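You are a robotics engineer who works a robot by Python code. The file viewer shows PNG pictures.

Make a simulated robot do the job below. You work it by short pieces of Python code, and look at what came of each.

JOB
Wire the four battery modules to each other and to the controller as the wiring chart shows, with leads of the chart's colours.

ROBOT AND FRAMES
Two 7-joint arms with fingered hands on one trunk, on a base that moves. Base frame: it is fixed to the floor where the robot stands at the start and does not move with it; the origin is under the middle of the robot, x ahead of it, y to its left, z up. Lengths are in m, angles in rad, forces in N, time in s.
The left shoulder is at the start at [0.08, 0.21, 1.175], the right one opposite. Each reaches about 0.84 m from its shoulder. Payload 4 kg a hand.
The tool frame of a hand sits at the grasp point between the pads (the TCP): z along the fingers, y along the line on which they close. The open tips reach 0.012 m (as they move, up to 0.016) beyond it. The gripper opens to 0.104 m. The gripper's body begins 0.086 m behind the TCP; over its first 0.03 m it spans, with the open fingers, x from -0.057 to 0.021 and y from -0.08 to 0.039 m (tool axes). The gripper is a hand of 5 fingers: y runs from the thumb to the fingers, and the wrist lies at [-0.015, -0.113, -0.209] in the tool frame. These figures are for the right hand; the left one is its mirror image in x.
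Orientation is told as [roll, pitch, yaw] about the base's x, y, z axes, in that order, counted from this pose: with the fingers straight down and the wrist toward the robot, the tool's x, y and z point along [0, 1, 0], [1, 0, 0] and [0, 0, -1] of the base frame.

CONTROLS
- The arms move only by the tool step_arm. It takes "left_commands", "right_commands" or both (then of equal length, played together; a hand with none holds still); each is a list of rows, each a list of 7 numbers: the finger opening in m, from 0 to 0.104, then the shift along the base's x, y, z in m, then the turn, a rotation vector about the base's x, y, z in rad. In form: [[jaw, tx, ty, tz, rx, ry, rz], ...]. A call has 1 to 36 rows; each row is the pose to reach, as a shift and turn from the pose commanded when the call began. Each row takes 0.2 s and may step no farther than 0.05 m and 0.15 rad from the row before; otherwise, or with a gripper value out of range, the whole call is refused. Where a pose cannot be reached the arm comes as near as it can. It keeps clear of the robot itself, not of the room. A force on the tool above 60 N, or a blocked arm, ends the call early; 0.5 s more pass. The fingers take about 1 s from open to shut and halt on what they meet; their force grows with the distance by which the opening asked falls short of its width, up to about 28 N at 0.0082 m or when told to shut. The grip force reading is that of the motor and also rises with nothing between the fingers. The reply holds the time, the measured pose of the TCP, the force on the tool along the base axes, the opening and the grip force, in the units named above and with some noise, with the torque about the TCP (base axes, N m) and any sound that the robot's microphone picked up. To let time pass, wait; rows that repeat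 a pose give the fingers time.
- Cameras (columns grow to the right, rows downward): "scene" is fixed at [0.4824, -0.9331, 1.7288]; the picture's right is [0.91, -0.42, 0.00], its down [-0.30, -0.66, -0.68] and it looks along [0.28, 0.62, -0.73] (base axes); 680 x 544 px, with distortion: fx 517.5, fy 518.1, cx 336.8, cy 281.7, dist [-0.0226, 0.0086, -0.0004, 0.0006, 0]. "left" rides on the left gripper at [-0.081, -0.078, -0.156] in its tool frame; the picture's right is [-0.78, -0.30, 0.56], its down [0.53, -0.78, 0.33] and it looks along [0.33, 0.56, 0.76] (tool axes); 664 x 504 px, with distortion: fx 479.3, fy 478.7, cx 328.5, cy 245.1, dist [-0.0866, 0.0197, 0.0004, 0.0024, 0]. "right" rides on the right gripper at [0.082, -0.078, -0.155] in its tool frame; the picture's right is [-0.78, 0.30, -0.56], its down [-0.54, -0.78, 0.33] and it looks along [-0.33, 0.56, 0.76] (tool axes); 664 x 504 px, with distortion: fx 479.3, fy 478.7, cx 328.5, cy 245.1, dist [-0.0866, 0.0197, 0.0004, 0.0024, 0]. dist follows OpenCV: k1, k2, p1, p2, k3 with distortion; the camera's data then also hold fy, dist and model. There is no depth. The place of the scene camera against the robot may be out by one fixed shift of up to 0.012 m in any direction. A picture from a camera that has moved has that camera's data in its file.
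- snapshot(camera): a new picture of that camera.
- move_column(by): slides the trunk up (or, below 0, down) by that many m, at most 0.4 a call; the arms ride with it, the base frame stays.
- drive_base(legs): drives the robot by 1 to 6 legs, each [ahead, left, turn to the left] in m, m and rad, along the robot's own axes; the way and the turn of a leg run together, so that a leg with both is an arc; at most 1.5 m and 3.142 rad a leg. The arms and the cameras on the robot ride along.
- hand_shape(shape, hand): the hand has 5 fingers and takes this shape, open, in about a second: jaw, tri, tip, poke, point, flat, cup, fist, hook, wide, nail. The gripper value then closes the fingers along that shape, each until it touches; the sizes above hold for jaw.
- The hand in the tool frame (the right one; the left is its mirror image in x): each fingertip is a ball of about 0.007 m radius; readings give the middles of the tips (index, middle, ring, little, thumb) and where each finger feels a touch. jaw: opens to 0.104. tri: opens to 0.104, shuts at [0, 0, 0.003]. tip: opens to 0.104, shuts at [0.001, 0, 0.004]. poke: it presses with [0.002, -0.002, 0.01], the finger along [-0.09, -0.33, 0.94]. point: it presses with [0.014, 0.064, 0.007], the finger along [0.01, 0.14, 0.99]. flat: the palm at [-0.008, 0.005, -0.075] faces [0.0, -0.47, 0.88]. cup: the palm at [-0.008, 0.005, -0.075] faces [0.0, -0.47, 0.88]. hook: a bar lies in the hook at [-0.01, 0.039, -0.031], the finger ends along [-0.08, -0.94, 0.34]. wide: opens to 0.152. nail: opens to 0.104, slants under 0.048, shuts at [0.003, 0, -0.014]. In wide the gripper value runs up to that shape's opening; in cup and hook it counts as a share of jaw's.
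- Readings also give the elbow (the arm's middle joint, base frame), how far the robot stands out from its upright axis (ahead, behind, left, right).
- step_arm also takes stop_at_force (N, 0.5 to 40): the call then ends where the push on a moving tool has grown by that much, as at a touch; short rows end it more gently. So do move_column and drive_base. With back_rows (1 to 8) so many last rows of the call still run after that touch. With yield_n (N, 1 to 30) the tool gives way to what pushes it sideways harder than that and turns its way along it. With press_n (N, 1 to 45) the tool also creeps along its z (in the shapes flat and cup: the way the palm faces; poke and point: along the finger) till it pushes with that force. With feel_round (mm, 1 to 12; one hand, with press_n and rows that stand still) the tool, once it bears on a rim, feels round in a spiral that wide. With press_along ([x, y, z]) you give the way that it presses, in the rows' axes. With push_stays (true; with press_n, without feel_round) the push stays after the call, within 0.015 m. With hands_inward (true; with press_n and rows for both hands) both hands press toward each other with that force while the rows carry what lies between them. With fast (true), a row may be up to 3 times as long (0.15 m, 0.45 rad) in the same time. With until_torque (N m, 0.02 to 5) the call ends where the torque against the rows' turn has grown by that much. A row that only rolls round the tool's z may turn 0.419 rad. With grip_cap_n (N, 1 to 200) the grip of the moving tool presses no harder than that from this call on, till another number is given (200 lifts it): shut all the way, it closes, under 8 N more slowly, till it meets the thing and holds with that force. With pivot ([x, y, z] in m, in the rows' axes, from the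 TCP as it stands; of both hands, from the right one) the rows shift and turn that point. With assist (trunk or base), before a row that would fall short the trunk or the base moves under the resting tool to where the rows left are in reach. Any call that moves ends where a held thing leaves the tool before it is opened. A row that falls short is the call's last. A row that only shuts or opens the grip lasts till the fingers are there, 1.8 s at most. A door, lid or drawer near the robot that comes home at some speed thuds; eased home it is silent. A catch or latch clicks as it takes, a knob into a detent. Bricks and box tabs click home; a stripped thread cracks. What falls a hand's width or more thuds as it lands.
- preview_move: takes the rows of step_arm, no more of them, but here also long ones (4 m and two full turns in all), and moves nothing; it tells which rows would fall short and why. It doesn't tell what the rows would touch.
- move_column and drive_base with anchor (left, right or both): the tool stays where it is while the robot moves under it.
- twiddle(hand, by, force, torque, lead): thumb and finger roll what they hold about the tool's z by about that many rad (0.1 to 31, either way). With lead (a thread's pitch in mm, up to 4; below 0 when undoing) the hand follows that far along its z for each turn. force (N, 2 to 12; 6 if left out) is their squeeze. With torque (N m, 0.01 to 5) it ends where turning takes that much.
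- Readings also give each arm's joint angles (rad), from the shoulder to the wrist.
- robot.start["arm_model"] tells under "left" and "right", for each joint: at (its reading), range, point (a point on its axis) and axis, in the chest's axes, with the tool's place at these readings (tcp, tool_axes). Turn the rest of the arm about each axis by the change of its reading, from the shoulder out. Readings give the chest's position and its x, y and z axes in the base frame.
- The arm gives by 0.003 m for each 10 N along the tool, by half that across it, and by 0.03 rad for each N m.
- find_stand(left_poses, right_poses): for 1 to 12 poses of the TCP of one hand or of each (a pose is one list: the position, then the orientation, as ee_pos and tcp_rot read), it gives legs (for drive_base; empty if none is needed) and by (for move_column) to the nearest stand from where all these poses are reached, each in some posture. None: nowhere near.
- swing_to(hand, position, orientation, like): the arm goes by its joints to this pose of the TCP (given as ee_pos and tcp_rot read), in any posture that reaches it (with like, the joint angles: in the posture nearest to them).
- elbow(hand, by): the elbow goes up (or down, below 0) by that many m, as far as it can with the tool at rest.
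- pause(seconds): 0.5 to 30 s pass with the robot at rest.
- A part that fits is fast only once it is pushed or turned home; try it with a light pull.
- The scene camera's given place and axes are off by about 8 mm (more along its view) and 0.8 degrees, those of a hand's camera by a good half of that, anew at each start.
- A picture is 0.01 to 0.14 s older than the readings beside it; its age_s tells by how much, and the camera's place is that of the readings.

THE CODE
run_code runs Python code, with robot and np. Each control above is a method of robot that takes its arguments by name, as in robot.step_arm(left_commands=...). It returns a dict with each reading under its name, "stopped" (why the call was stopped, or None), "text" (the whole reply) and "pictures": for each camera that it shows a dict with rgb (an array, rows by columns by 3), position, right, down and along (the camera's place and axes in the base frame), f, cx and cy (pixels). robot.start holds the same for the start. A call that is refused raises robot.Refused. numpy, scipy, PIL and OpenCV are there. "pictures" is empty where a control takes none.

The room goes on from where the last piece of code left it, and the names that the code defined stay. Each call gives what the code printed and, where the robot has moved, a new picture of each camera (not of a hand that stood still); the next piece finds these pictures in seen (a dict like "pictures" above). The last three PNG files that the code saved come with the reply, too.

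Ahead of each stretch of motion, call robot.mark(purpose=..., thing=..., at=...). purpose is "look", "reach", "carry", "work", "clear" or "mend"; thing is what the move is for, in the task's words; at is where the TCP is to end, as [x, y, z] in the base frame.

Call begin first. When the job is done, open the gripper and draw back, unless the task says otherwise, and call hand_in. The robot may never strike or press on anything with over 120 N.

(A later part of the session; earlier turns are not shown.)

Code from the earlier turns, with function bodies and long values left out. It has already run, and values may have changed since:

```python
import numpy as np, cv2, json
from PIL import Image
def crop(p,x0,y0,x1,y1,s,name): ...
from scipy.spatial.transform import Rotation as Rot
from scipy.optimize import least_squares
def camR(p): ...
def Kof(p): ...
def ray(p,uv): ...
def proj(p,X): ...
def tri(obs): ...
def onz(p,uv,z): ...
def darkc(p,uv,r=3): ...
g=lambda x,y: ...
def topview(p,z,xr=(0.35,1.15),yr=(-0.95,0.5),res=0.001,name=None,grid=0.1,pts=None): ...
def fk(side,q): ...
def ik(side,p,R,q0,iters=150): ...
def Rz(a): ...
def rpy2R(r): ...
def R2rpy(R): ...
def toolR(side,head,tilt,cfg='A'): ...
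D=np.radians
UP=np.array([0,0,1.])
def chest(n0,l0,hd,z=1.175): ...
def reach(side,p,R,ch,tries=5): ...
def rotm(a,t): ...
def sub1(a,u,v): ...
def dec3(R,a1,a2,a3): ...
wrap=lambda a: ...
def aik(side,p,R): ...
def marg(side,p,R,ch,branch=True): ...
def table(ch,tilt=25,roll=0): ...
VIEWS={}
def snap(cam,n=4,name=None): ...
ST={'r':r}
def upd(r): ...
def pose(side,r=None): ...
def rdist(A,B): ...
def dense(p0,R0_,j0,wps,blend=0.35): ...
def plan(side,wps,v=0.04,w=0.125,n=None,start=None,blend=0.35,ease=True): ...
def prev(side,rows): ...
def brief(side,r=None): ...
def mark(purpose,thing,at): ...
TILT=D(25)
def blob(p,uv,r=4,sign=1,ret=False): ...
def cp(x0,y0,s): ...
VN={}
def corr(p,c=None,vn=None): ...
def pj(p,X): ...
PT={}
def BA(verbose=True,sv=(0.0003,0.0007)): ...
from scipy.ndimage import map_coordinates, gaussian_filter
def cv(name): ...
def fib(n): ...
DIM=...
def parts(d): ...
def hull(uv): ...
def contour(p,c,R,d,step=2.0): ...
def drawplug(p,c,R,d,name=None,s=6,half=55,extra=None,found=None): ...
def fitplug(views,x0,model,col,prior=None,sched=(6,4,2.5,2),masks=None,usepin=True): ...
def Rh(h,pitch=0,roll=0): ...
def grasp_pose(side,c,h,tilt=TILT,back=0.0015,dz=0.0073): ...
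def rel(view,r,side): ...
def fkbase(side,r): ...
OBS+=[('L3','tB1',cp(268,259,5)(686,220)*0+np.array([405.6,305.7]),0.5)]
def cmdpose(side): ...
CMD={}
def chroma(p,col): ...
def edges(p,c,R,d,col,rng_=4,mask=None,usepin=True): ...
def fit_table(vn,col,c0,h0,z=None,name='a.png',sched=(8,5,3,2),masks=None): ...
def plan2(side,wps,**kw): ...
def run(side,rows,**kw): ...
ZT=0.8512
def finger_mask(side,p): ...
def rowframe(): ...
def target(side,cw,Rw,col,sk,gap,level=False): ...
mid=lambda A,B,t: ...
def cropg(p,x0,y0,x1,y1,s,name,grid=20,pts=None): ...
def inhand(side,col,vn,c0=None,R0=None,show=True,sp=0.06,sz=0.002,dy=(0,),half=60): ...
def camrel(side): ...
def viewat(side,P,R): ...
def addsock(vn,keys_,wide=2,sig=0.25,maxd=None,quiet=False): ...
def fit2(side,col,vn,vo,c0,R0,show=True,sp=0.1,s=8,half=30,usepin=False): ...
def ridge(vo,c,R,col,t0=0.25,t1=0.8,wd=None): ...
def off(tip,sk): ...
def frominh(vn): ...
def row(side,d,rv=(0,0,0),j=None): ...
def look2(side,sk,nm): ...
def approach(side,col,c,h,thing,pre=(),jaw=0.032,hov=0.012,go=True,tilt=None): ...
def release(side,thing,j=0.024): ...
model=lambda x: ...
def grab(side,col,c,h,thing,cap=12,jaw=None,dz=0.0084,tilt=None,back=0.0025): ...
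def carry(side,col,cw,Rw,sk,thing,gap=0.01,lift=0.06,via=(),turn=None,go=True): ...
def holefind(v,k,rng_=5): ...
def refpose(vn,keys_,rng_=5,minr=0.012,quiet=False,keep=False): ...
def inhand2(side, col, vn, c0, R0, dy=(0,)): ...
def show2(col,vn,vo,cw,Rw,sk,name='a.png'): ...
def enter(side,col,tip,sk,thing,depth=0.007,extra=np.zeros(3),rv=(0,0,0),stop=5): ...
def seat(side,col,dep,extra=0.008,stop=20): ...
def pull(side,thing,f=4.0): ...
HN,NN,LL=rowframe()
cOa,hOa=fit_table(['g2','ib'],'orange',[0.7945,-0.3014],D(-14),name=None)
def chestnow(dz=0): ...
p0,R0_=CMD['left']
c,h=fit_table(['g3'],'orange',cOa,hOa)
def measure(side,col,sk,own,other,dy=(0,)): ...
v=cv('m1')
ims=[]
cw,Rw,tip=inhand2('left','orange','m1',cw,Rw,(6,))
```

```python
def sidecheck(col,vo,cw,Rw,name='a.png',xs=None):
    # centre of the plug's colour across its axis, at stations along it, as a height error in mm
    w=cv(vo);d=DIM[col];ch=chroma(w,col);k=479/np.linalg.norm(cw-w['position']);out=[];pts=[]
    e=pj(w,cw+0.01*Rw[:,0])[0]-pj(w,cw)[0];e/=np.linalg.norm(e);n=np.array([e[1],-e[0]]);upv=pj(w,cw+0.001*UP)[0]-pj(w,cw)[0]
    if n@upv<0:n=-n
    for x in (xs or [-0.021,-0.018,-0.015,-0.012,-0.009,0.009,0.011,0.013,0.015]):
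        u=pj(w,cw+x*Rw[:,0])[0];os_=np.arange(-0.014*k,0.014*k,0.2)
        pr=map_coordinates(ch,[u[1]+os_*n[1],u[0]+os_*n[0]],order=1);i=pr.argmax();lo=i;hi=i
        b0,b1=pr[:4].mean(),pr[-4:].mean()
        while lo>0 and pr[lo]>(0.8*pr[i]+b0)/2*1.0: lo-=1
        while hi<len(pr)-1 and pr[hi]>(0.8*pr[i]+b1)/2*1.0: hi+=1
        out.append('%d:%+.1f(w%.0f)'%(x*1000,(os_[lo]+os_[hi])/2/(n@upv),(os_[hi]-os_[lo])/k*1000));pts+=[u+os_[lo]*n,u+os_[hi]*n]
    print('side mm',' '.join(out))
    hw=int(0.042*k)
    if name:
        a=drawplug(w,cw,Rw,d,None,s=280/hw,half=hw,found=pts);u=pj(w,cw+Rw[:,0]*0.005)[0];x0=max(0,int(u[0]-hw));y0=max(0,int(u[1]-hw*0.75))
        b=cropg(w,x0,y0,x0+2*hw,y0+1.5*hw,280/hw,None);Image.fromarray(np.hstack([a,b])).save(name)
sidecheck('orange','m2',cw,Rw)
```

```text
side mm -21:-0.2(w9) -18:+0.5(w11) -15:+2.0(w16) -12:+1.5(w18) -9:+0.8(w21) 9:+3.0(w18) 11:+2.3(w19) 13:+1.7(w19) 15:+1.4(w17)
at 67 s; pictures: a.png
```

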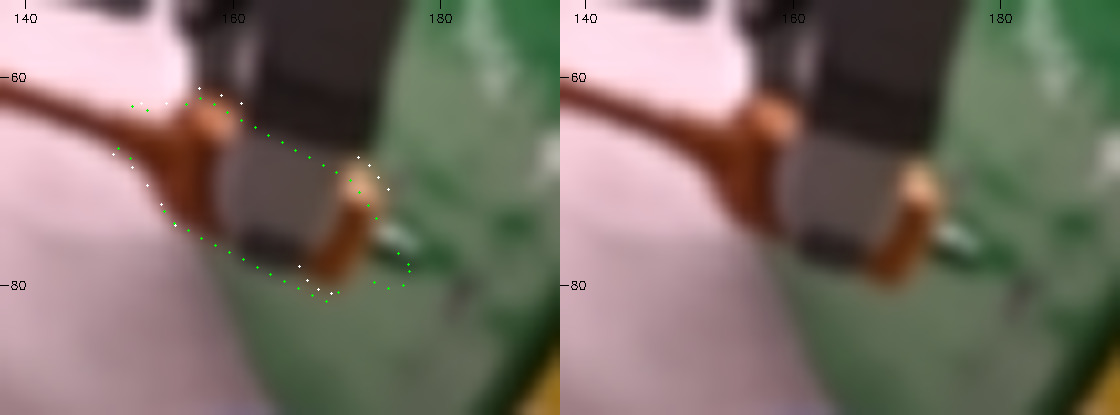

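```python
def enter(side,col,tip,sk,thing,depth=None,extra=np.zeros(3),rv=(0,0,0),stop=5):
    depth=depth or (0.007 if col=='blue' else 0.0056)
    P0=pose(side)[0];dR=Rot.from_rotvec(rv).as_matrix();piv=(tip-P0)-dR@(tip-P0)
    d=PT[sk]-tip+extra;gap=d@NN;lat=d-gap*NN+piv
    ss=[gap*0.3,max(gap-0.0035,gap*0.5),gap-0.0015]+list(np.arange(gap,gap+depth+0.0004,0.0014))
    rows=[row(side,lat+NN*s,rv) for s in ss]
    mark('work',thing,CMD[side][0]+lat+NN*(gap+DIM[col]['pl']))
    r=run(side,rows,stop_at_force=stop);dep=(pose(side)[0]-P0-piv)@NN-gap
    print('== depth mm %.1f'%(dep*1000));return dep
tip2=PT['G+']-0.0071*NN+0.0015*LL+0.0004*UP
dep=enter('left','orange',tip2,'G+','orange plug into green +',rv=(0,0,-D(5)))
if dep>0.0033:
    if seat('left','orange',dep): pull('left','orange plug in green +')
look2('left','G+','i')
```

```text
left t 69.1 stop None pos [0.8424 0.095  0.8951] rpy [-0.433, 0.001, 1.644] F [-2.9, -0.3, -0.7] T [0.02, 0.04, 0.0] w 0.0144 gf 11.5
   q [0.08, 0.394, -0.161, 1.431, -0.607, -1.454, 1.723] elbow [0.4619, -0.0292, 0.9886] tips [-0.0012, 0.0115, 0.0034] [-0.0009, -0.0127, 0.0023] chest z 1.2698
   >> ['left_touch: [[-0.0006, 0.0071, 0.0032], -, -, -, [0.0005, -0.0085, 0.0021]]', "left joints allow a turn about the tool's z of: [4.712, -1.92]"]
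   cmd [0.8436 0.0944 0.8951] meas-cmd mm [-1.2  0.6  0. ]
== depth mm 3.4
left t 71.4 stop None pos [0.8479 0.098  0.8956] rpy [-0.428, 0.0, 1.655] F [-16.5, 1.3, 3.3] T [-0.05, 0.02, 0.13] w 0.0119 gf 28.1
   q [0.075, 0.431, -0.155, 1.381, -0.607, -1.456, 1.731] elbow [0.4723, -0.0276, 0.9921] tips [-0.0012, 0.0115, 0.0034] [0.0055, -0.0096, 0.0016] chest z 1.2711
   >> ['left_touch: [[0.0001, 0.0088, 0.0034], -, -, -, [0.004, -0.0055, 0.0006]]', "left joints allow a turn about the tool's z of: [4.712, -1.92]"]
   cmd [0.8571 0.096  0.8951] meas-cmd mm [-9.2  2.   0.5]
== depth mm 9.2
at 71 s; pictures: scene, left, a.png
```

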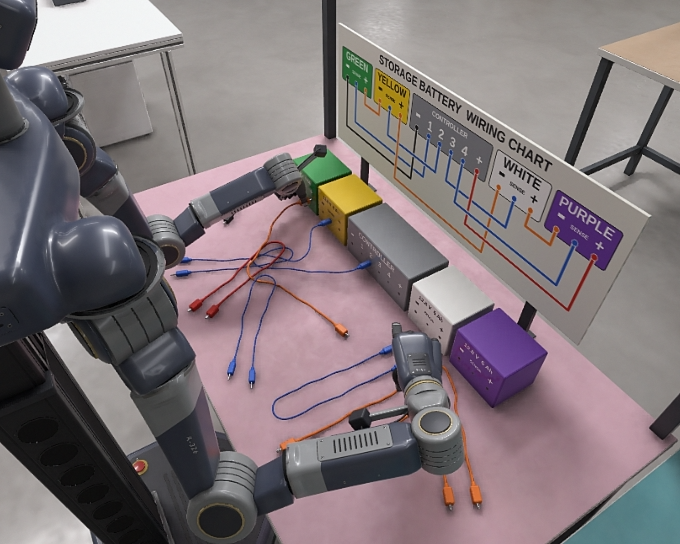

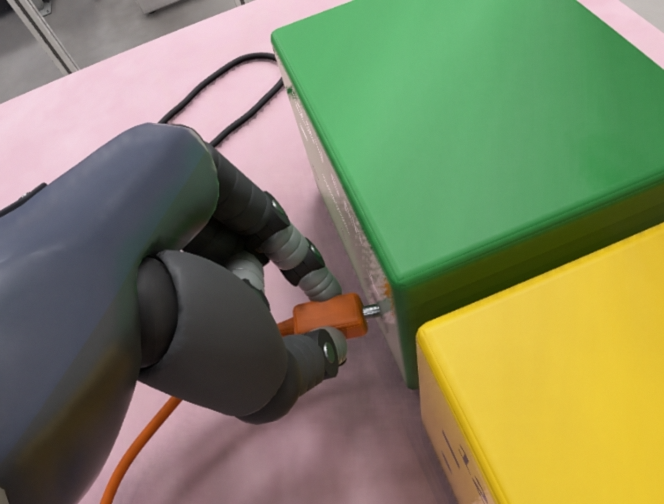

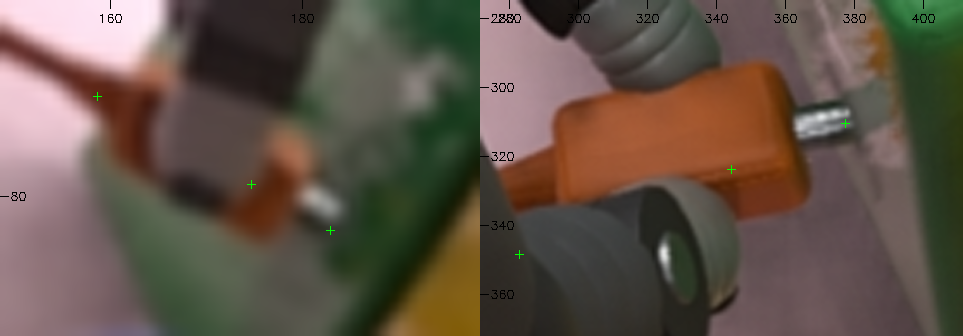

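```python
mark('mend','orange plug in green +',CMD['left'][0]-0.008*NN)
rows=[row('left',-0.004*NN),row('left',-0.0085*NN-0.0007*LL),row('left',-0.0092*NN-0.001*LL),row('left',-0.0092*NN-0.001*LL)]
r=run('left',rows,grip_cap_n=16)
def insock(side,col,sk,dep,vn='ia',show=True):
    # plug with its pin in the socket: fit depth and heading in the own camera
    snap(side,4,vn);VN.pop(vn,None);v=cv(vn);mk=finger_mask(side,v);d=DIM[col];best=None
    def model(x):
        R=Rh(x[1]);return PT[sk]+x[2]*LL+x[3]*NN-R[:,0]*(d['L']/2+d['pl']-x[0]),R,d
    for dy in (0,-8,8):
        x,E,e=fitplug([v],[dep,HN+D(dy),0,0],model,col,lambda x:np.r_[x[3]/0.00001],(8,5,3,2),[mk],usepin=False);sc=len(E[0])-60*e
        if best is None or sc>best[0]: best=(sc,x,E,e)
    sc,x,E,e=best;print('in socket: depth %.1f yaw %.1f lateral %.1f res %.2f n %d'%(x[0]*1000,np.degrees(x[1]-HN),x[2]*1000,e,len(E[0])))
    if show: drawplug(v,*model(x),'a.png',s=4,half=65,extra=pj(v,PT[sk]-np.outer([0,0.014,0.04],NN)))
    return x
x=insock('left','orange','G+',0.004)
```

```text
left t 72.7 stop None pos [0.8449 0.0989 0.894 ] rpy [-0.432, 0.001, 1.659] F [-3.7, 4.6, 0.1] T [-0.03, 0.0, 0.22] w 0.0122 gf 16.4
   q [0.075, 0.41, -0.155, 1.41, -0.611, -1.457, 1.735] elbow [0.4646, -0.0315, 0.9894] tips [-0.0143, 0.0104, 0.0048] [0.0036, -0.0106, 0.0005] chest z 1.2716
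   >> ['left_touch: [[-0.0138, 0.0063, 0.0039], -, -, -, [0.0011, -0.0052, 0.0006]]', "left joints allow a turn about the tool's z of: [4.712, -1.92]"]
   cmd [0.8481 0.0939 0.8951] meas-cmd mm [-3.2  5.  -1.1]
in socket: depth 5.0 yaw -18.9 lateral -1.5 res 0.44 n 57
at 73 s; pictures: scene, left, a.png
```

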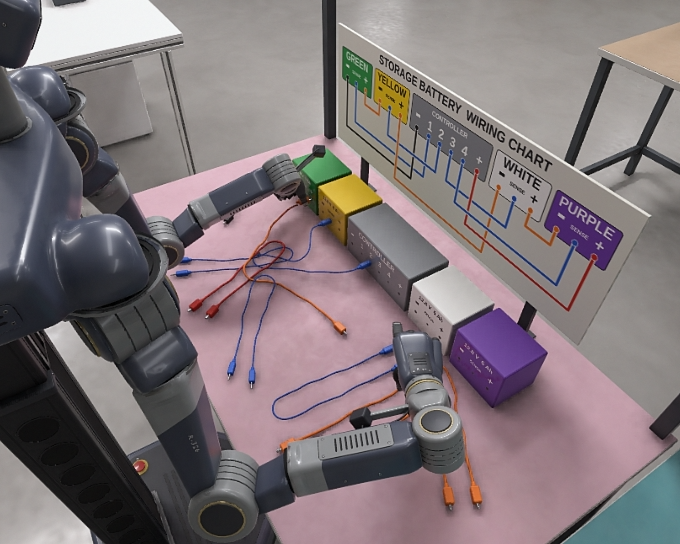

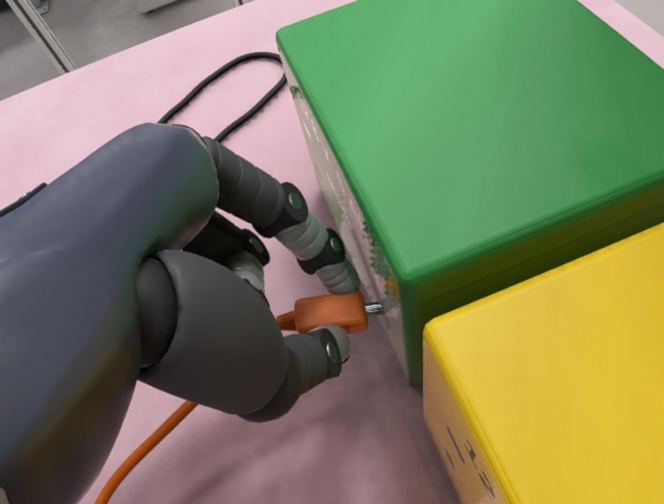

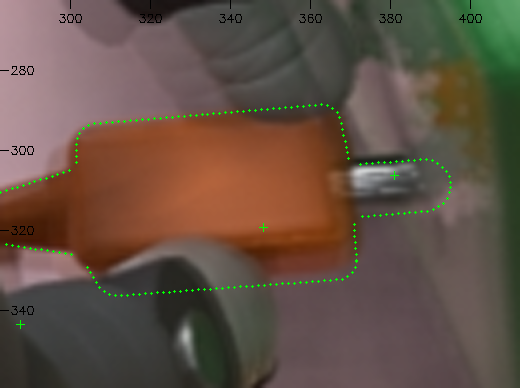

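```python
look2('left','G+','i')
```

```text
at 73 s; pictures: a.png
```

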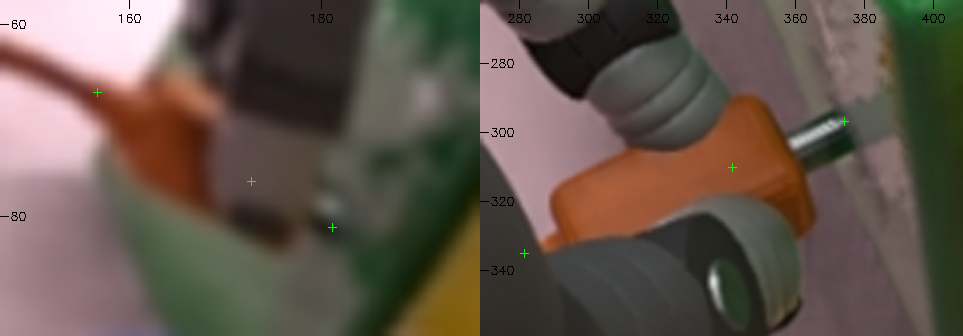

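```python
x=insock('left','orange','G+',0.0035,show=False)
mark('work','orange plug into green +',CMD['left'][0]+0.007*NN)
rows=[row('left',0.001*LL*min(1,i/2)+NN*0.0012*i) for i in range(0,7)]
r=run('left',rows,grip_cap_n=12,stop_at_force=6)
x=insock('left','orange','G+',0.006)
```

```text
in socket: depth 2.5 yaw 4.7 lateral -1.0 res 0.20 n 23
left t 75.4 stop stopped in row 7 (left hand): the force on the tool changed by as much as was asked; the commanded pose now lies on the row's line, as far along as the tool got pos [0.8503 0.0974 0.8941] rpy [-0.433, 0.0, 1.646] F [-3.2, 0.0, 0.3] T [0.0, -0.03, 0.0] w 0.0126 gf 12.0
   q [0.075, 0.419, -0.155, 1.396, -0.606, -1.445, 1.728] elbow [0.4686, -0.0335, 0.9905] tips [-0.0012, 0.0096, 0.0031] [0.0036, -0.0106, 0.0005] chest z 1.2713
   >> ['left_touch: [[-0.0005, 0.0081, 0.0032], -, -, -, [0.0019, -0.0071, 0.0014]]', "left joints allow a turn about the tool's z of: [4.712, -1.92]", "stopped in row 7 (left hand): the force on the tool changed by as much as was asked; the commanded pose now lies on the row's line, as far along as the tool got"]
   cmd [0.8519 0.0961 0.895 ] meas-cmd mm [-1.6  1.3 -0.9]
in socket: depth 3.4 yaw -4.8 lateral -0.1 res 0.15 n 30
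at 75 s; pictures: scene, a.png
```

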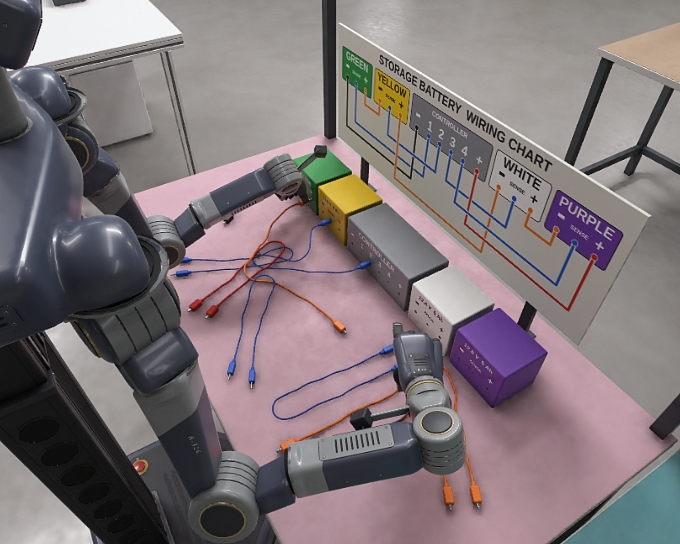

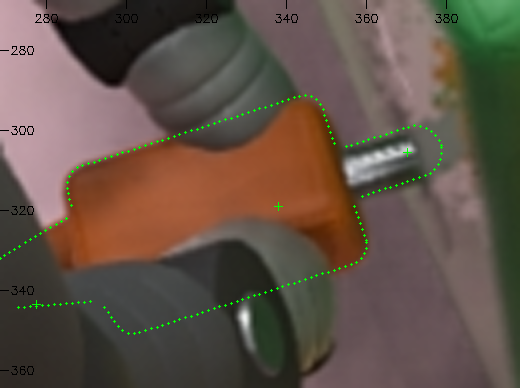

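```python
rows=[row('left',-0.0018*LL*min(1,(i+1)/3)+NN*0.001*max(0,i-1),(0,0,D(5)*min(1,(i+1)/4))) for i in range(0,7)]
r=run('left',rows,grip_cap_n=20,stop_at_force=9)
x=insock('left','orange','G+',0.004,vn='ia',show=False)
snap('right',10,'ib');refpose('ib',['Y+','C-','C1','C3','C4','C+','W-','Ws'],4,quiet=True)
R_=Rh(x[1]);c_=PT['G+']+x[2]*LL-R_[:,0]*(0.0234-x[0])
sidecheck('orange','ib',c_,R_,'b.png');drawplug(cv('ia'),c_,R_,DIM['orange'],'a.png',s=4,half=60);
```

```text
left t 77.3 stop None pos [0.8545 0.0964 0.8961] rpy [-0.434, -0.004, 1.742] F [-8.5, 2.3, 1.8] T [0.0, 0.05, 0.11] w 0.0101 gf 20.1
   q [0.04, 0.468, -0.152, 1.33, -0.641, -1.508, 1.831] elbow [0.4832, -0.0322, 0.9941] tips [-0.0012, 0.0096, 0.0031] [0.0047, -0.0078, -0.0003] chest z 1.2698
   >> ['left_touch: [[-0.0007, 0.0092, 0.0031], -, -, -, [0.0052, -0.0051, 0.0014]]', "left joints allow a turn about the tool's z of: [4.887, -1.745]"]
   cmd [0.8571 0.0949 0.895 ] meas-cmd mm [-2.6  1.5  1.1]
in socket: depth 2.6 yaw -11.0 lateral -1.3 res 0.22 n 22
side mm -21:+0.5(w9) -18:+0.7(w10) -15:+1.2(w13) -12:+0.8(w18) -9:+0.4(w20) 9:+3.4(w15) 11:-0.1(w22) 13:-0.8(w18) 15:-1.4(w14)
at 77 s; pictures: scene, left, b.png, a.png
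```

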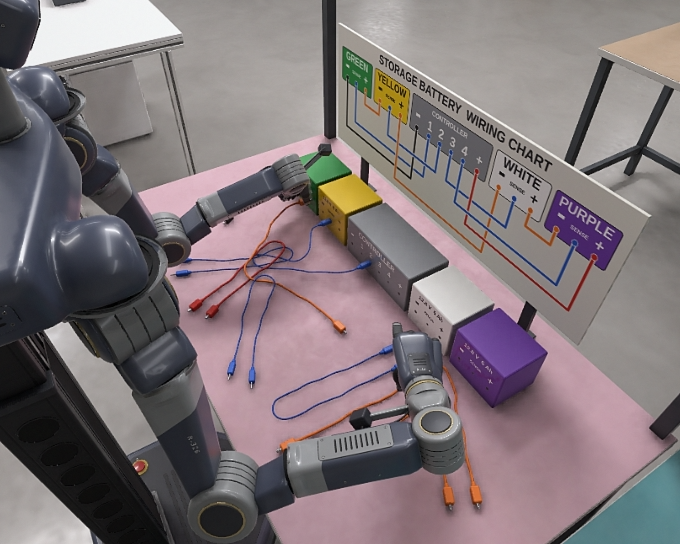

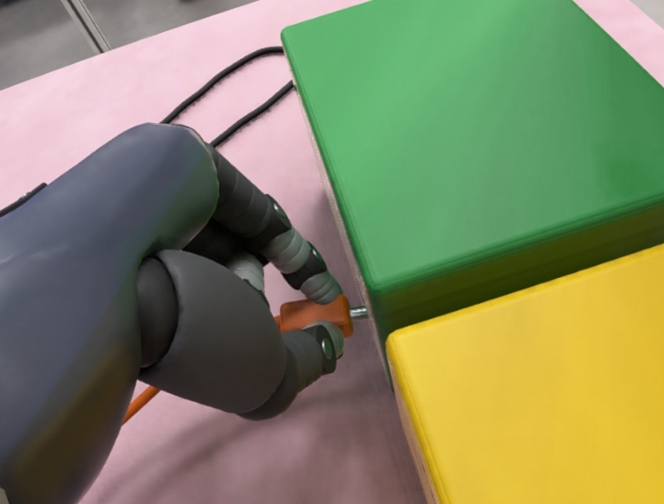

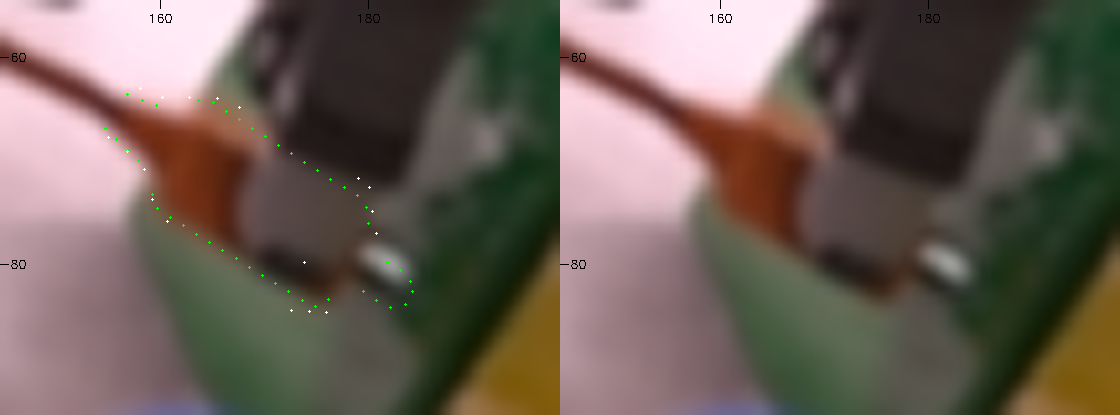

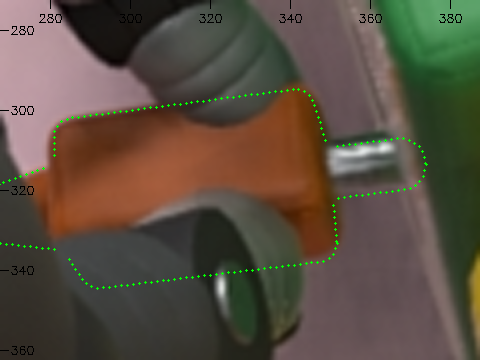

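```python
rows=[row('left',-LL*s) for s in (0.001,0.002,0.003,0.004,0.004)]
r=run('left',rows)
x=insock('left','orange','G+',0.004,vn='ia')
```

```text
left t 78.5 stop None pos [0.8524 0.0947 0.8955] rpy [-0.435, -0.002, 1.744] F [-8.8, 3.5, 2.1] T [0.02, -0.01, 0.11] w 0.01 gf 19.6
   q [0.035, 0.469, -0.152, 1.326, -0.644, -1.511, 1.838] elbow [0.4878, -0.0288, 0.9935] tips [-0.0012, 0.0096, 0.0031] [0.0051, -0.0075, 0.0011] chest z 1.2698
   >> ['left_touch: [[-0.0012, 0.0099, 0.003], -, -, -, [0.0045, -0.0046, 0.0011]]', "left joints allow a turn about the tool's z of: [4.887, -1.745]"]
   cmd [0.8576 0.0909 0.895 ] meas-cmd mm [-5.2  3.8  0.5]
in socket: depth 3.8 yaw -5.1 lateral -0.5 res 0.17 n 28
at 79 s; pictures: scene, a.png
```

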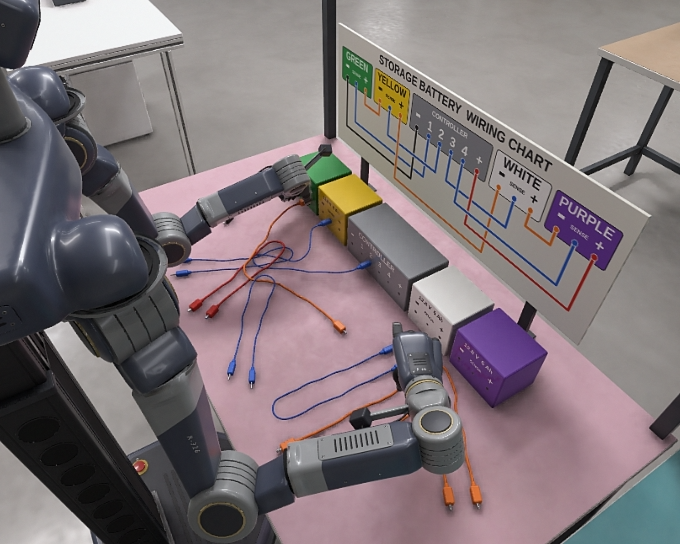

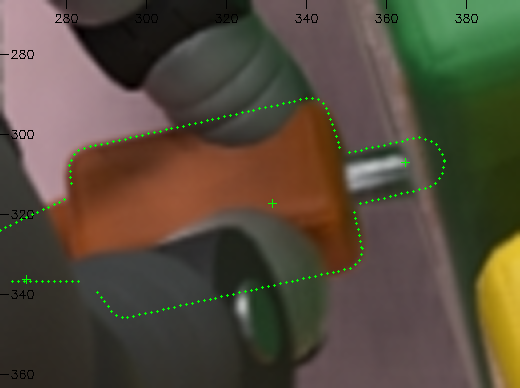

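```python
rows=[row('left',-LL*s) for s in (0.0012,0.0024,0.0035,0.0035)]
r=run('left',rows)
x=insock('left','orange','G+',0.004,vn='ia')
```

```text
left t 80.0 stop None pos [0.8548 0.0917 0.8963] rpy [-0.433, -0.004, 1.744] F [-8.2, 5.4, 2.0] T [0.07, 0.03, 0.14] w 0.0097 gf 20.2
   q [0.028, 0.469, -0.154, 1.326, -0.648, -1.518, 1.843] elbow [0.4829, -0.0312, 0.9963] tips [-0.001, 0.0115, 0.0032] [0.0023, -0.0076, 0.001] chest z 1.2711
   >> ['left_touch: [[-0.0014, 0.0101, 0.0041], -, -, -, [0.0015, -0.0052, 0.0012]]', "left joints allow a turn about the tool's z of: [4.887, -1.745]"]
   cmd [0.858  0.0874 0.895 ] meas-cmd mm [-3.2  4.3  1.3]
in socket: depth 3.9 yaw -8.0 lateral 0.0 res 0.00 n 1
at 80 s; pictures: scene, a.png
```

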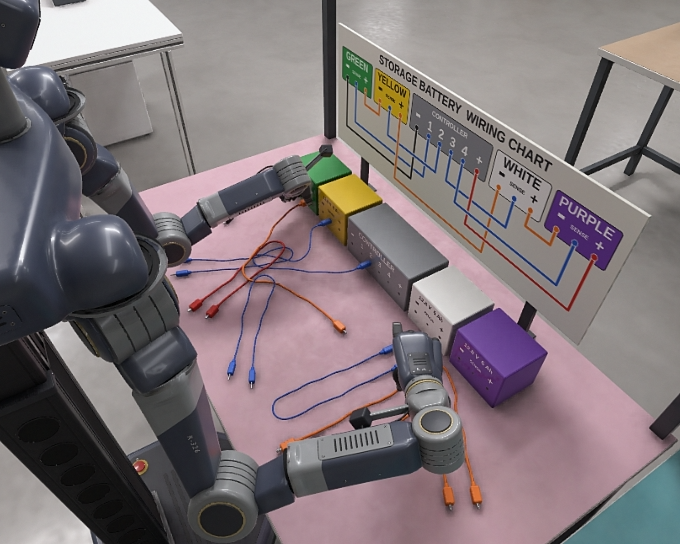

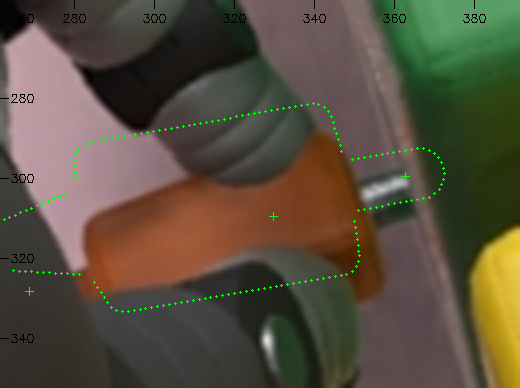

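```python
d=pose('left')[0]-CMD['left'][0];d[2]=0
mark('mend','orange plug in green +',CMD['left'][0]+d-0.025*NN)
rows=[row('left',d*0.5),row('left',d),row('left',d+0.0005*LL,j=0.022),row('left',d+0.0005*LL,j=0.026),row('left',d+0.001*LL-0.004*NN,j=0.026),row('left',d+0.001*LL-0.012*NN,j=0.026),row('left',d+0.001*LL-0.016*NN,j=0.026),row('left',d+0.001*LL-0.016*NN,j=0.026)]
r=run('left',rows)
def insock(side,col,sk,dep,vn='ia',show=True,mask=True,pitch=0):
    snap(side,4,vn);VN.pop(vn,None);v=cv(vn);mk=finger_mask(side,v) if mask else None;d=DIM[col];best=None
    def model(x):
        R=Rh(x[1],pitch);return PT[sk]+x[2]*LL-R[:,0]*(d['L']/2+d['pl']-x[0]),R,d
    for dy in (0,-8,8):
        x,E,e=fitplug([v],[dep,HN+D(dy),0],model,col,None,(8,5,3,2),[mk],usepin=False);sc=len(E[0])-30*e
        if best is None or sc>best[0]: best=(sc,x,E,e)
    sc,x,E,e=best;print('in socket: depth %.1f yaw %.1f lateral %.1f res %.2f n %d'%(x[0]*1000,np.degrees(x[1]-HN),x[2]*1000,e,len(E[0])))
    if show: drawplug(v,*model(x),'a.png',s=4,half=65,extra=pj(v,PT[sk]-np.outer([0,0.014,0.04],NN)))
    return x,model(x)
x,(c_,R_,_)=insock('left','orange','G+',0.0045)
snap('right',10,'ib');refpose('ib',['Y+','C-','C1','C3','C4','C+','W-','Ws'],4,quiet=True);sidecheck('orange','ib',c_,R_,'b.png')
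```

```text
left t 82.3 stop None pos [0.8395 0.0901 0.8956] rpy [-0.438, 0.0, 1.732] F [-0.8, 0.9, 0.7] T [-0.03, -0.02, -0.01] w 0.0263 gf 0.0
   q [0.037, 0.408, -0.154, 1.41, -0.648, -1.52, 1.822] elbow [0.4688, -0.0311, 0.9877] tips [0.0005, 0.0195, 0.0044] [0.0015, -0.0214, 0.0021] chest z 1.2702
   >> ["left joints allow a turn about the tool's z of: [5.061, -2.094]"]
   cmd [0.8388 0.0908 0.895 ] meas-cmd mm [ 0.7 -0.7  0.6]
in socket: depth 5.5 yaw 2.5 lateral -0.2 res 0.30 n 96
side mm -21:-0.6(w10) -18:-0.1(w12) -15:+0.3(w16) -12:-1.0(w20) -9:-3.7(w16) 9:+0.8(w18) 11:+0.3(w18) 13:+0.0(w18) 15:-0.3(w17)
at 82 s; pictures: scene, left, a.png, b.png
```

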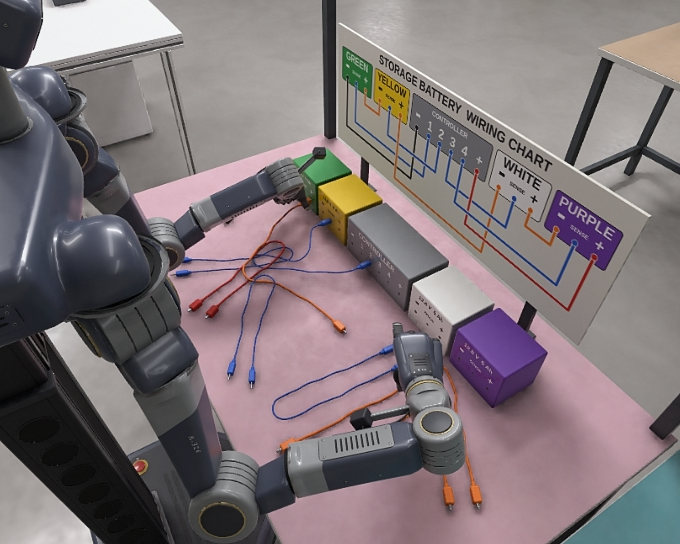

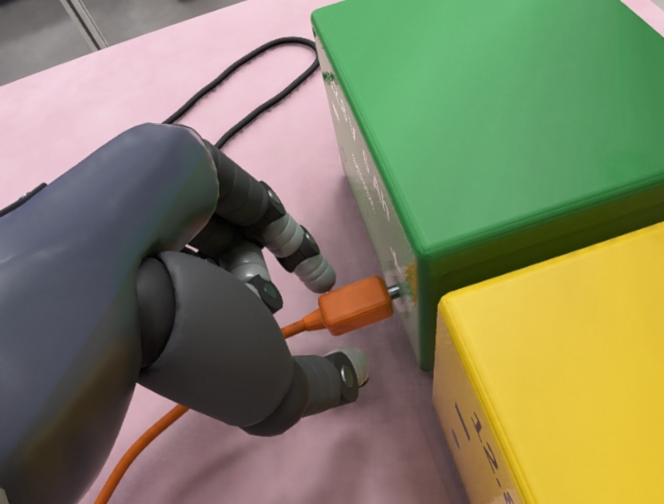

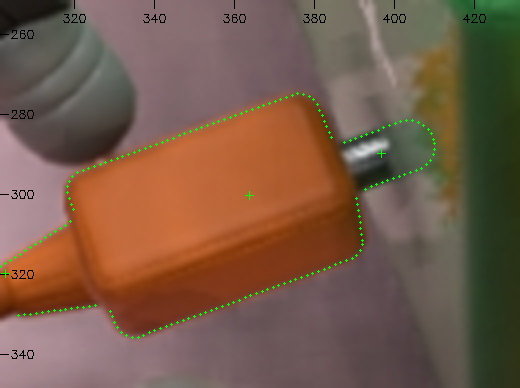

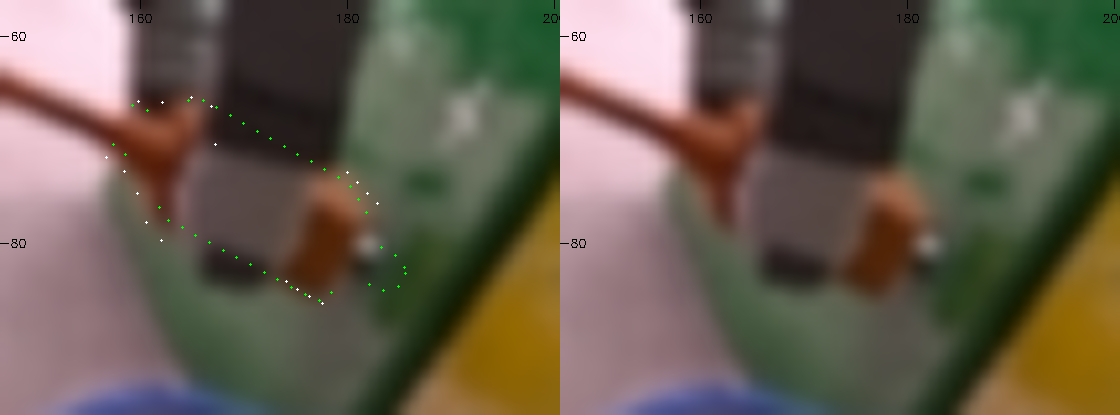

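```python
p0,R0_=CMD['left'];Rb=toolR('left',HN+D(5),TILT)
pb=PT['G+']-(0.0046+0.0267+0.007)*NN-0.001*LL-0.0032*Rb[:,2]-0.0005*UP
rows=plan2('left',[(pb,Rb,0.02)],n=3);rows+=[[0.0]+rows[-1][1:]]*2
r=run('left',rows,grip_cap_n=12)
x,_=insock('left','orange','G+',0.0055,show=False)
mark('work','orange plug into green +',pb+0.008*NN)
rows=[row('left',(NN-0.15*LL)*s) for s in np.arange(0.0012,0.0121,0.0012)]
r=run('left',rows,stop_at_force=14)
x,_=insock('left','orange','G+',0.007)
```

```text
left t 85.0 stop None pos [0.8275 0.0916 0.8931] rpy [-0.433, -0.003, 1.775] F [-5.0, -0.1, -0.2] T [0.03, 0.02, 0.02] w 0.0063 gf 5.0
   q [0.031, 0.393, -0.15, 1.422, -0.665, -1.552, 1.852] elbow [0.4662, -0.0342, 0.9845] tips [-0.0036, 0.0042, 0.0034] [-0.0011, -0.0111, 0.002] chest z 1.2706
   >> ['left_touch: [[-0.0059, 0.0022, 0.0038], -, -, -, [-0.0021, -0.0064, 0.0048]]', "left joints allow a turn about the tool's z of: [5.411, -2.269]"]
   cmd [0.8291 0.0921 0.8932] meas-cmd mm [-1.6 -0.5 -0.1]
in socket: depth 3.5 yaw 4.3 lateral 0.4 res 0.23 n 63
left t 87.2 stop None pos [0.8333 0.0938 0.8938] rpy [-0.428, 0.001, 1.785] F [-16.0, 0.5, 2.0] T [0.02, 0.04, 0.07] w 0.0017 gf 5.9
   q [0.026, 0.426, -0.145, 1.379, -0.661, -1.553, 1.862] elbow [0.4725, -0.0343, 0.9879] tips [-0.0003, 0.0074, 0.0045] [0.002, -0.0096, 0.0023] chest z 1.2712
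   >> ['left_touch: [[-0.0038, 0.0046, 0.006], -, -, -, [-0.0011, -0.006, 0.0053]]', "left joints allow a turn about the tool's z of: [5.236, -1.92]", 'heard: snap']
   cmd [0.8412 0.0918 0.8932] meas-cmd mm [-7.9  2.   0.6]
in socket: depth 8.9 yaw 3.1 lateral 0.1 res 0.19 n 70
at 87 s; pictures: scene, left, a.png
```

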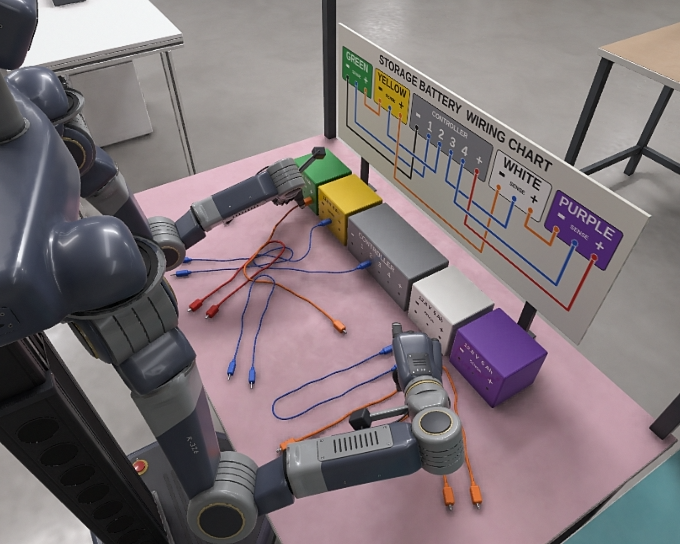

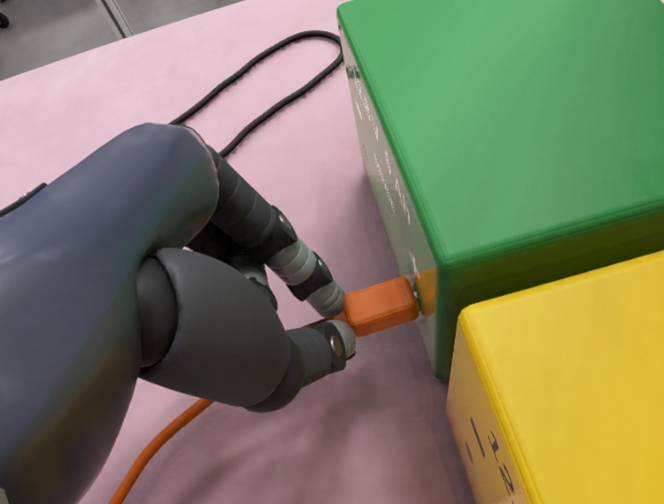

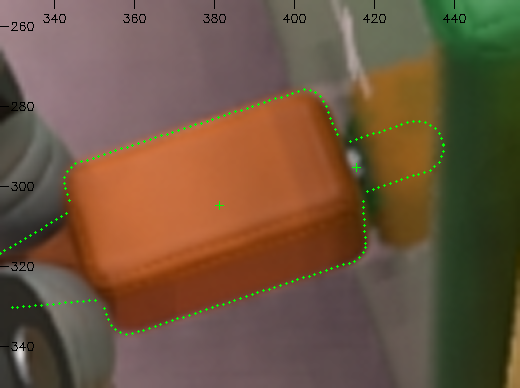

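```python
def locate(col,uv_scene,h0,other=None,name='b.png',okeys=['Y+','C-','C1','C3','C4','C+','W-','Ws']):
    snap('scene',8,'sc');v=cv('sc');z=ZT+DIM[col]['H']/2;c0=onz(v,uv_scene,z)[:2];vs=['sc'];best=None
    if other: snap(other,6,'ot');refpose('ot',okeys,4,quiet=True);vs=['ot','sc']
    model=lambda x:(np.array([x[0],x[1],z]),Rh(x[2]),DIM[col])
    for d in (0,-15,15):
        x,E,e=fitplug([cv(k) for k in vs],[c0[0],c0[1],h0+D(d)],model,col,None,(5,4,3,2));sc=sum(map(len,E))-30*e
        if best is None or sc>best[0]: best=(sc,x,E,e)
    sc,x,E,e=best;print('located',x[:2],'head %.1f res %.2f n'%(np.degrees(x[2]),e),[len(q) for q in E])
    if name:
        ims=[drawplug(cv(k),*model(x),None,s=4,half=36) for k in vs];hh=min(map(len,ims));Image.fromarray(np.hstack([i[:hh] for i in ims])).save(name)
    return x[:2],x[2]
c,h=locate('orange',(341,329),D(-68),'right')
def release(side,thing,j=0.024):
    p0,R0_=CMD[side];mark('clear',thing,p0-0.02*R0_[:,2])
    d=pose(side)[0]-p0;F=-np.array(ST['r'][side+'_ft_force'])@NN
    d=NN*(d@NN-(0.003 if F>5 else 0))+LL*(d@LL)*0.7
    rows=([row(side,d*0.7)] if F>5 else [])+[row(side,d,j=j-0.004),row(side,d-0.003*R0_[:,2],j=j),row(side,d-0.02*R0_[:,2]+0.003*UP,j=j+0.002)]
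    return run(side,rows)
release('left','orange plug in green +',0.026)
p0,R0_=CMD['left']
rows=approach('left','orange',c,h,'orange lead, second plug',pre=[(p0-0.055*R0_[:,2]-0.02*NN,R0_,0.034)],jaw=0.034)
snap('left',4,'g3');refpose('g3',['Y+','C-','C1','C3','C4','C+','W-'],5)
c,h=fit_table(['g3'],'orange',c,h)
```

```text
located [ 0.7703 -0.2957] head -75.1 res 0.11 n [45, 18]
left t 88.5 stop None pos [0.8206 0.0892 0.9151] rpy [-0.439, 0.002, 1.776] F [-0.6, 0.1, -0.4] T [0.02, -0.01, 0.03] w 0.026 gf 0.1
   q [0.026, 0.394, -0.145, 1.499, -0.663, -1.607, 1.81] elbow [0.464, -0.0339, 0.984] tips [0.0001, 0.0208, 0.0044] [0.0002, -0.0226, 0.0036] chest z 1.2716
   >> ["left joints allow a turn about the tool's z of: [5.411, -2.269]"]
   cmd [0.8222 0.0908 0.9143] meas-cmd mm [-1.6 -1.6  0.8]
18 every row is in reach
left t 92.1 stop None pos [ 0.7675 -0.2944  0.8752] rpy [-0.435, 0.001, 0.263] F [0.0, 0.2, -0.6] T [-0.02, -0.02, 0.02] w 0.033 gf 0.1
   q [-0.288, 0.175, -0.461, 1.642, -0.23, -1.098, 1.103] elbow [0.403, -0.049, 0.9701] tips [-0.0006, 0.0242, 0.0047] [0.0, -0.0255, 0.0033] chest z 1.2716
   >> ["left joints allow a turn about the tool's z of: [3.84, -2.443]"]
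   cmd [ 0.7695 -0.2927  0.8741] meas-cmd mm [-2.  -1.7  1.1]
g3 Y+:- C-:- C1:(-0.1,1.0)299 C3:(-0.1,0.9)290 C4:(-0.4,0.9)295 C+:(-0.4,0.7)244 W-:(-0.8,0.7)351 | corr [-0.1 -0.2  0.3  0.5 -0.3 -1.1] max res 0.1
plug [ 0.7697 -0.2963] head -75.2 res 0.31 n 115
at 92 s; pictures: scene, left, b.png, a.png
```

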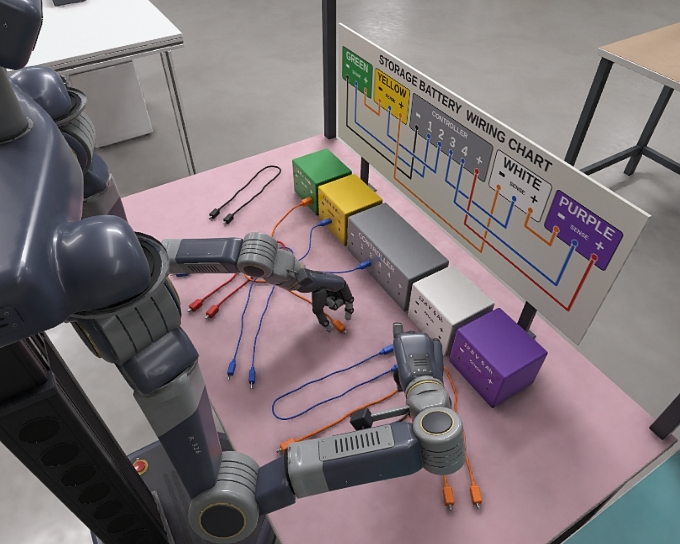

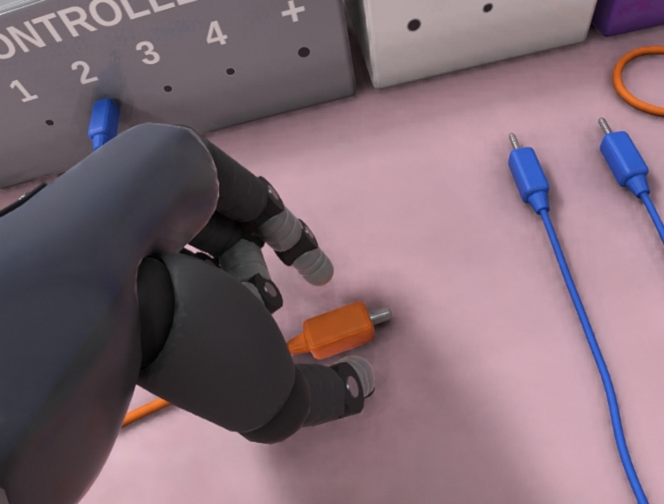

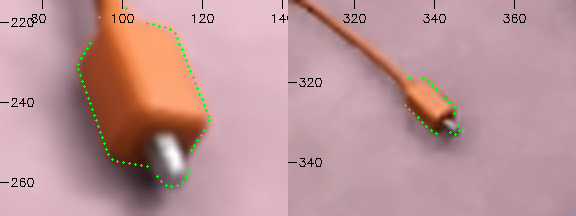

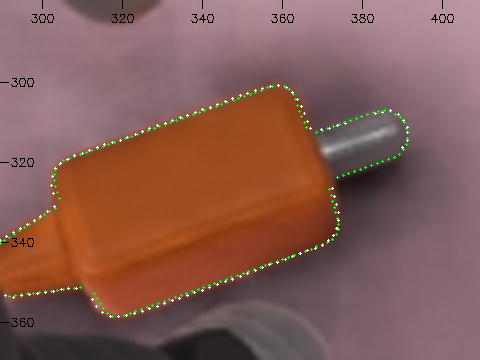

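```python
def refpose(vn,keys_,rng_=5,minr=0.012,quiet=False,keep=False,st=(0.0008,0.0008,0.0005),sr=0.0015):
    VN.pop(vn,None);v=cv(vn);os_=[];txt=[]
    for k in keys_:
        f=holefind(v,k,rng_)
        if f is None or f[1]<minr: txt.append(k+':-');continue
        graz=abs((PT[k]-v['position'])@NN)/np.linalg.norm(PT[k]-v['position'])
        os_.append((k,f[0],0.3 if graz>0.25 else 0.9));txt.append('%s:(%.1f,%.1f)%d'%(k,*(f[0]-f[2]),f[1]*1000))
    if not os_: print(vn,'no holes');return
    X=np.array([PT[o[0]] for o in os_]);U=np.array([o[1] for o in os_]);SG=np.array([[0.3,o[2]] for o in os_])
    f=lambda x:np.r_[((pj(corr(VIEWS[vn],None,x),X)-U)/SG).ravel(),x/np.r_[st,[sr]*3]]
    s=least_squares(f,np.zeros(6),x_scale=0.001,loss='soft_l1',f_scale=2);VN[vn]=s.x
    if keep: OBS.extend((vn,k,u,sg) for k,u,sg in os_)
    if not quiet: print(vn,' '.join(txt),'| corr',np.round(s.x*1000,1))
def measure(side,col,sk,own,other,dy=(0,)):
    o='right' if side=='left' else 'left'
    snap(side,5,'m1');refpose('m1',own,7)
    cw,Rw=frominh('m1');off(cw+Rw[:,0]*(DIM[col]['L']/2+DIM[col]['pl']),sk)
    cw,Rw,tip=inhand2(side,col,'m1',cw,Rw,dy);off(tip,sk)
    snap(o,12,'m2');refpose('m2',other,4,quiet=True)
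    show2(col,'m1','m2',cw,Rw,sk);sidecheck(col,'m2',cw,Rw,None)
    return cw,Rw,tip
cw,Rw=grab('left','orange',c,h,'orange lead, second plug',back=0.005)
if ST['r']['left_gripper_force']>8 and ST['r']['left_grip_width']>0.008:
    carry('left','orange',cw,Rw,'Y-','orange lead plug to yellow -',lift=0.075,via=[(0.77,-0.15,0.955),(0.775,0.0,0.955)],gap=0.013)
    cw,Rw,tip=measure('left','orange','Y-',['Y-','Y+'],['Y+','C-','C1','C3','C4','C+','W-','Ws'],dy=(0,-8,8))
```

```text
left t 94.7 stop None pos [ 0.7671 -0.2905  0.8625] rpy [-0.434, 0.002, 0.254] F [0.1, 0.8, 0.3] T [0.02, 0.0, 0.03] w 0.0139 gf 11.6
   q [-0.276, 0.15, -0.454, 1.625, -0.227, -1.052, 1.084] elbow [0.396, -0.0481, 0.9748] tips [-0.0018, 0.0112, 0.0031] [-0.0004, -0.0133, 0.002] chest z 1.2716
   >> ['left_touch: [[-0.0003, 0.0075, 0.0029], -, -, -, [-0.0002, -0.0081, 0.0014]]', "left joints allow a turn about the tool's z of: [3.84, -2.443]"]
   cmd [ 0.768  -0.2898  0.8632] meas-cmd mm [-0.9 -0.7 -0.7]
held: c [ 0.7683 -0.2977  0.8585] head -77.3 res 0.24 n 62 in tool [-4.9 -0.7  6.6]
19 every row is in reach
left t 98.6 stop None pos [0.8318 0.0353 0.8956] rpy [-0.437, 0.0, 1.73] F [-0.3, 1.1, -0.5] T [-0.02, 0.01, -0.02] w 0.014 gf 12.1
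   q [-0.072, 0.394, -0.201, 1.433, -0.668, -1.623, 1.929] elbow [0.4651, -0.0424, 0.9851] tips [-0.0012, 0.0115, 0.0033] [-0.0012, -0.0132, 0.0029] chest z 1.2714
   >> ['left_touch: [[-0.0008, 0.0061, 0.0035], -, -, -, [-0.0003, -0.0079, 0.0021]]', "left joints allow a turn about the tool's z of: [5.585, -2.269]"]
   cmd [0.8315 0.0348 0.8955] meas-cmd mm [0.3 0.5 0.1]
m1 Y-:(4.3,0.7)156 Y+:- | corr [-1.4  0.5  0.   0.3  0.7  0.4]
tip - socket (n,l,z) mm [-14.1   1.6   0.8]
own view: head 8.6 res 0.36 n 64
tip - socket (n,l,z) mm [-13.4   2.8   0.8]
side mm -21:-0.4(w9) -18:-0.2(w11) -15:+1.4(w16) -12:+1.0(w18) -9:-0.6(w20) 9:+0.3(w20) 11:+0.3(w20) 13:+0.2(w20) 15:-0.6(w18)
at 99 s; pictures: scene, left, b.png, a.png
```

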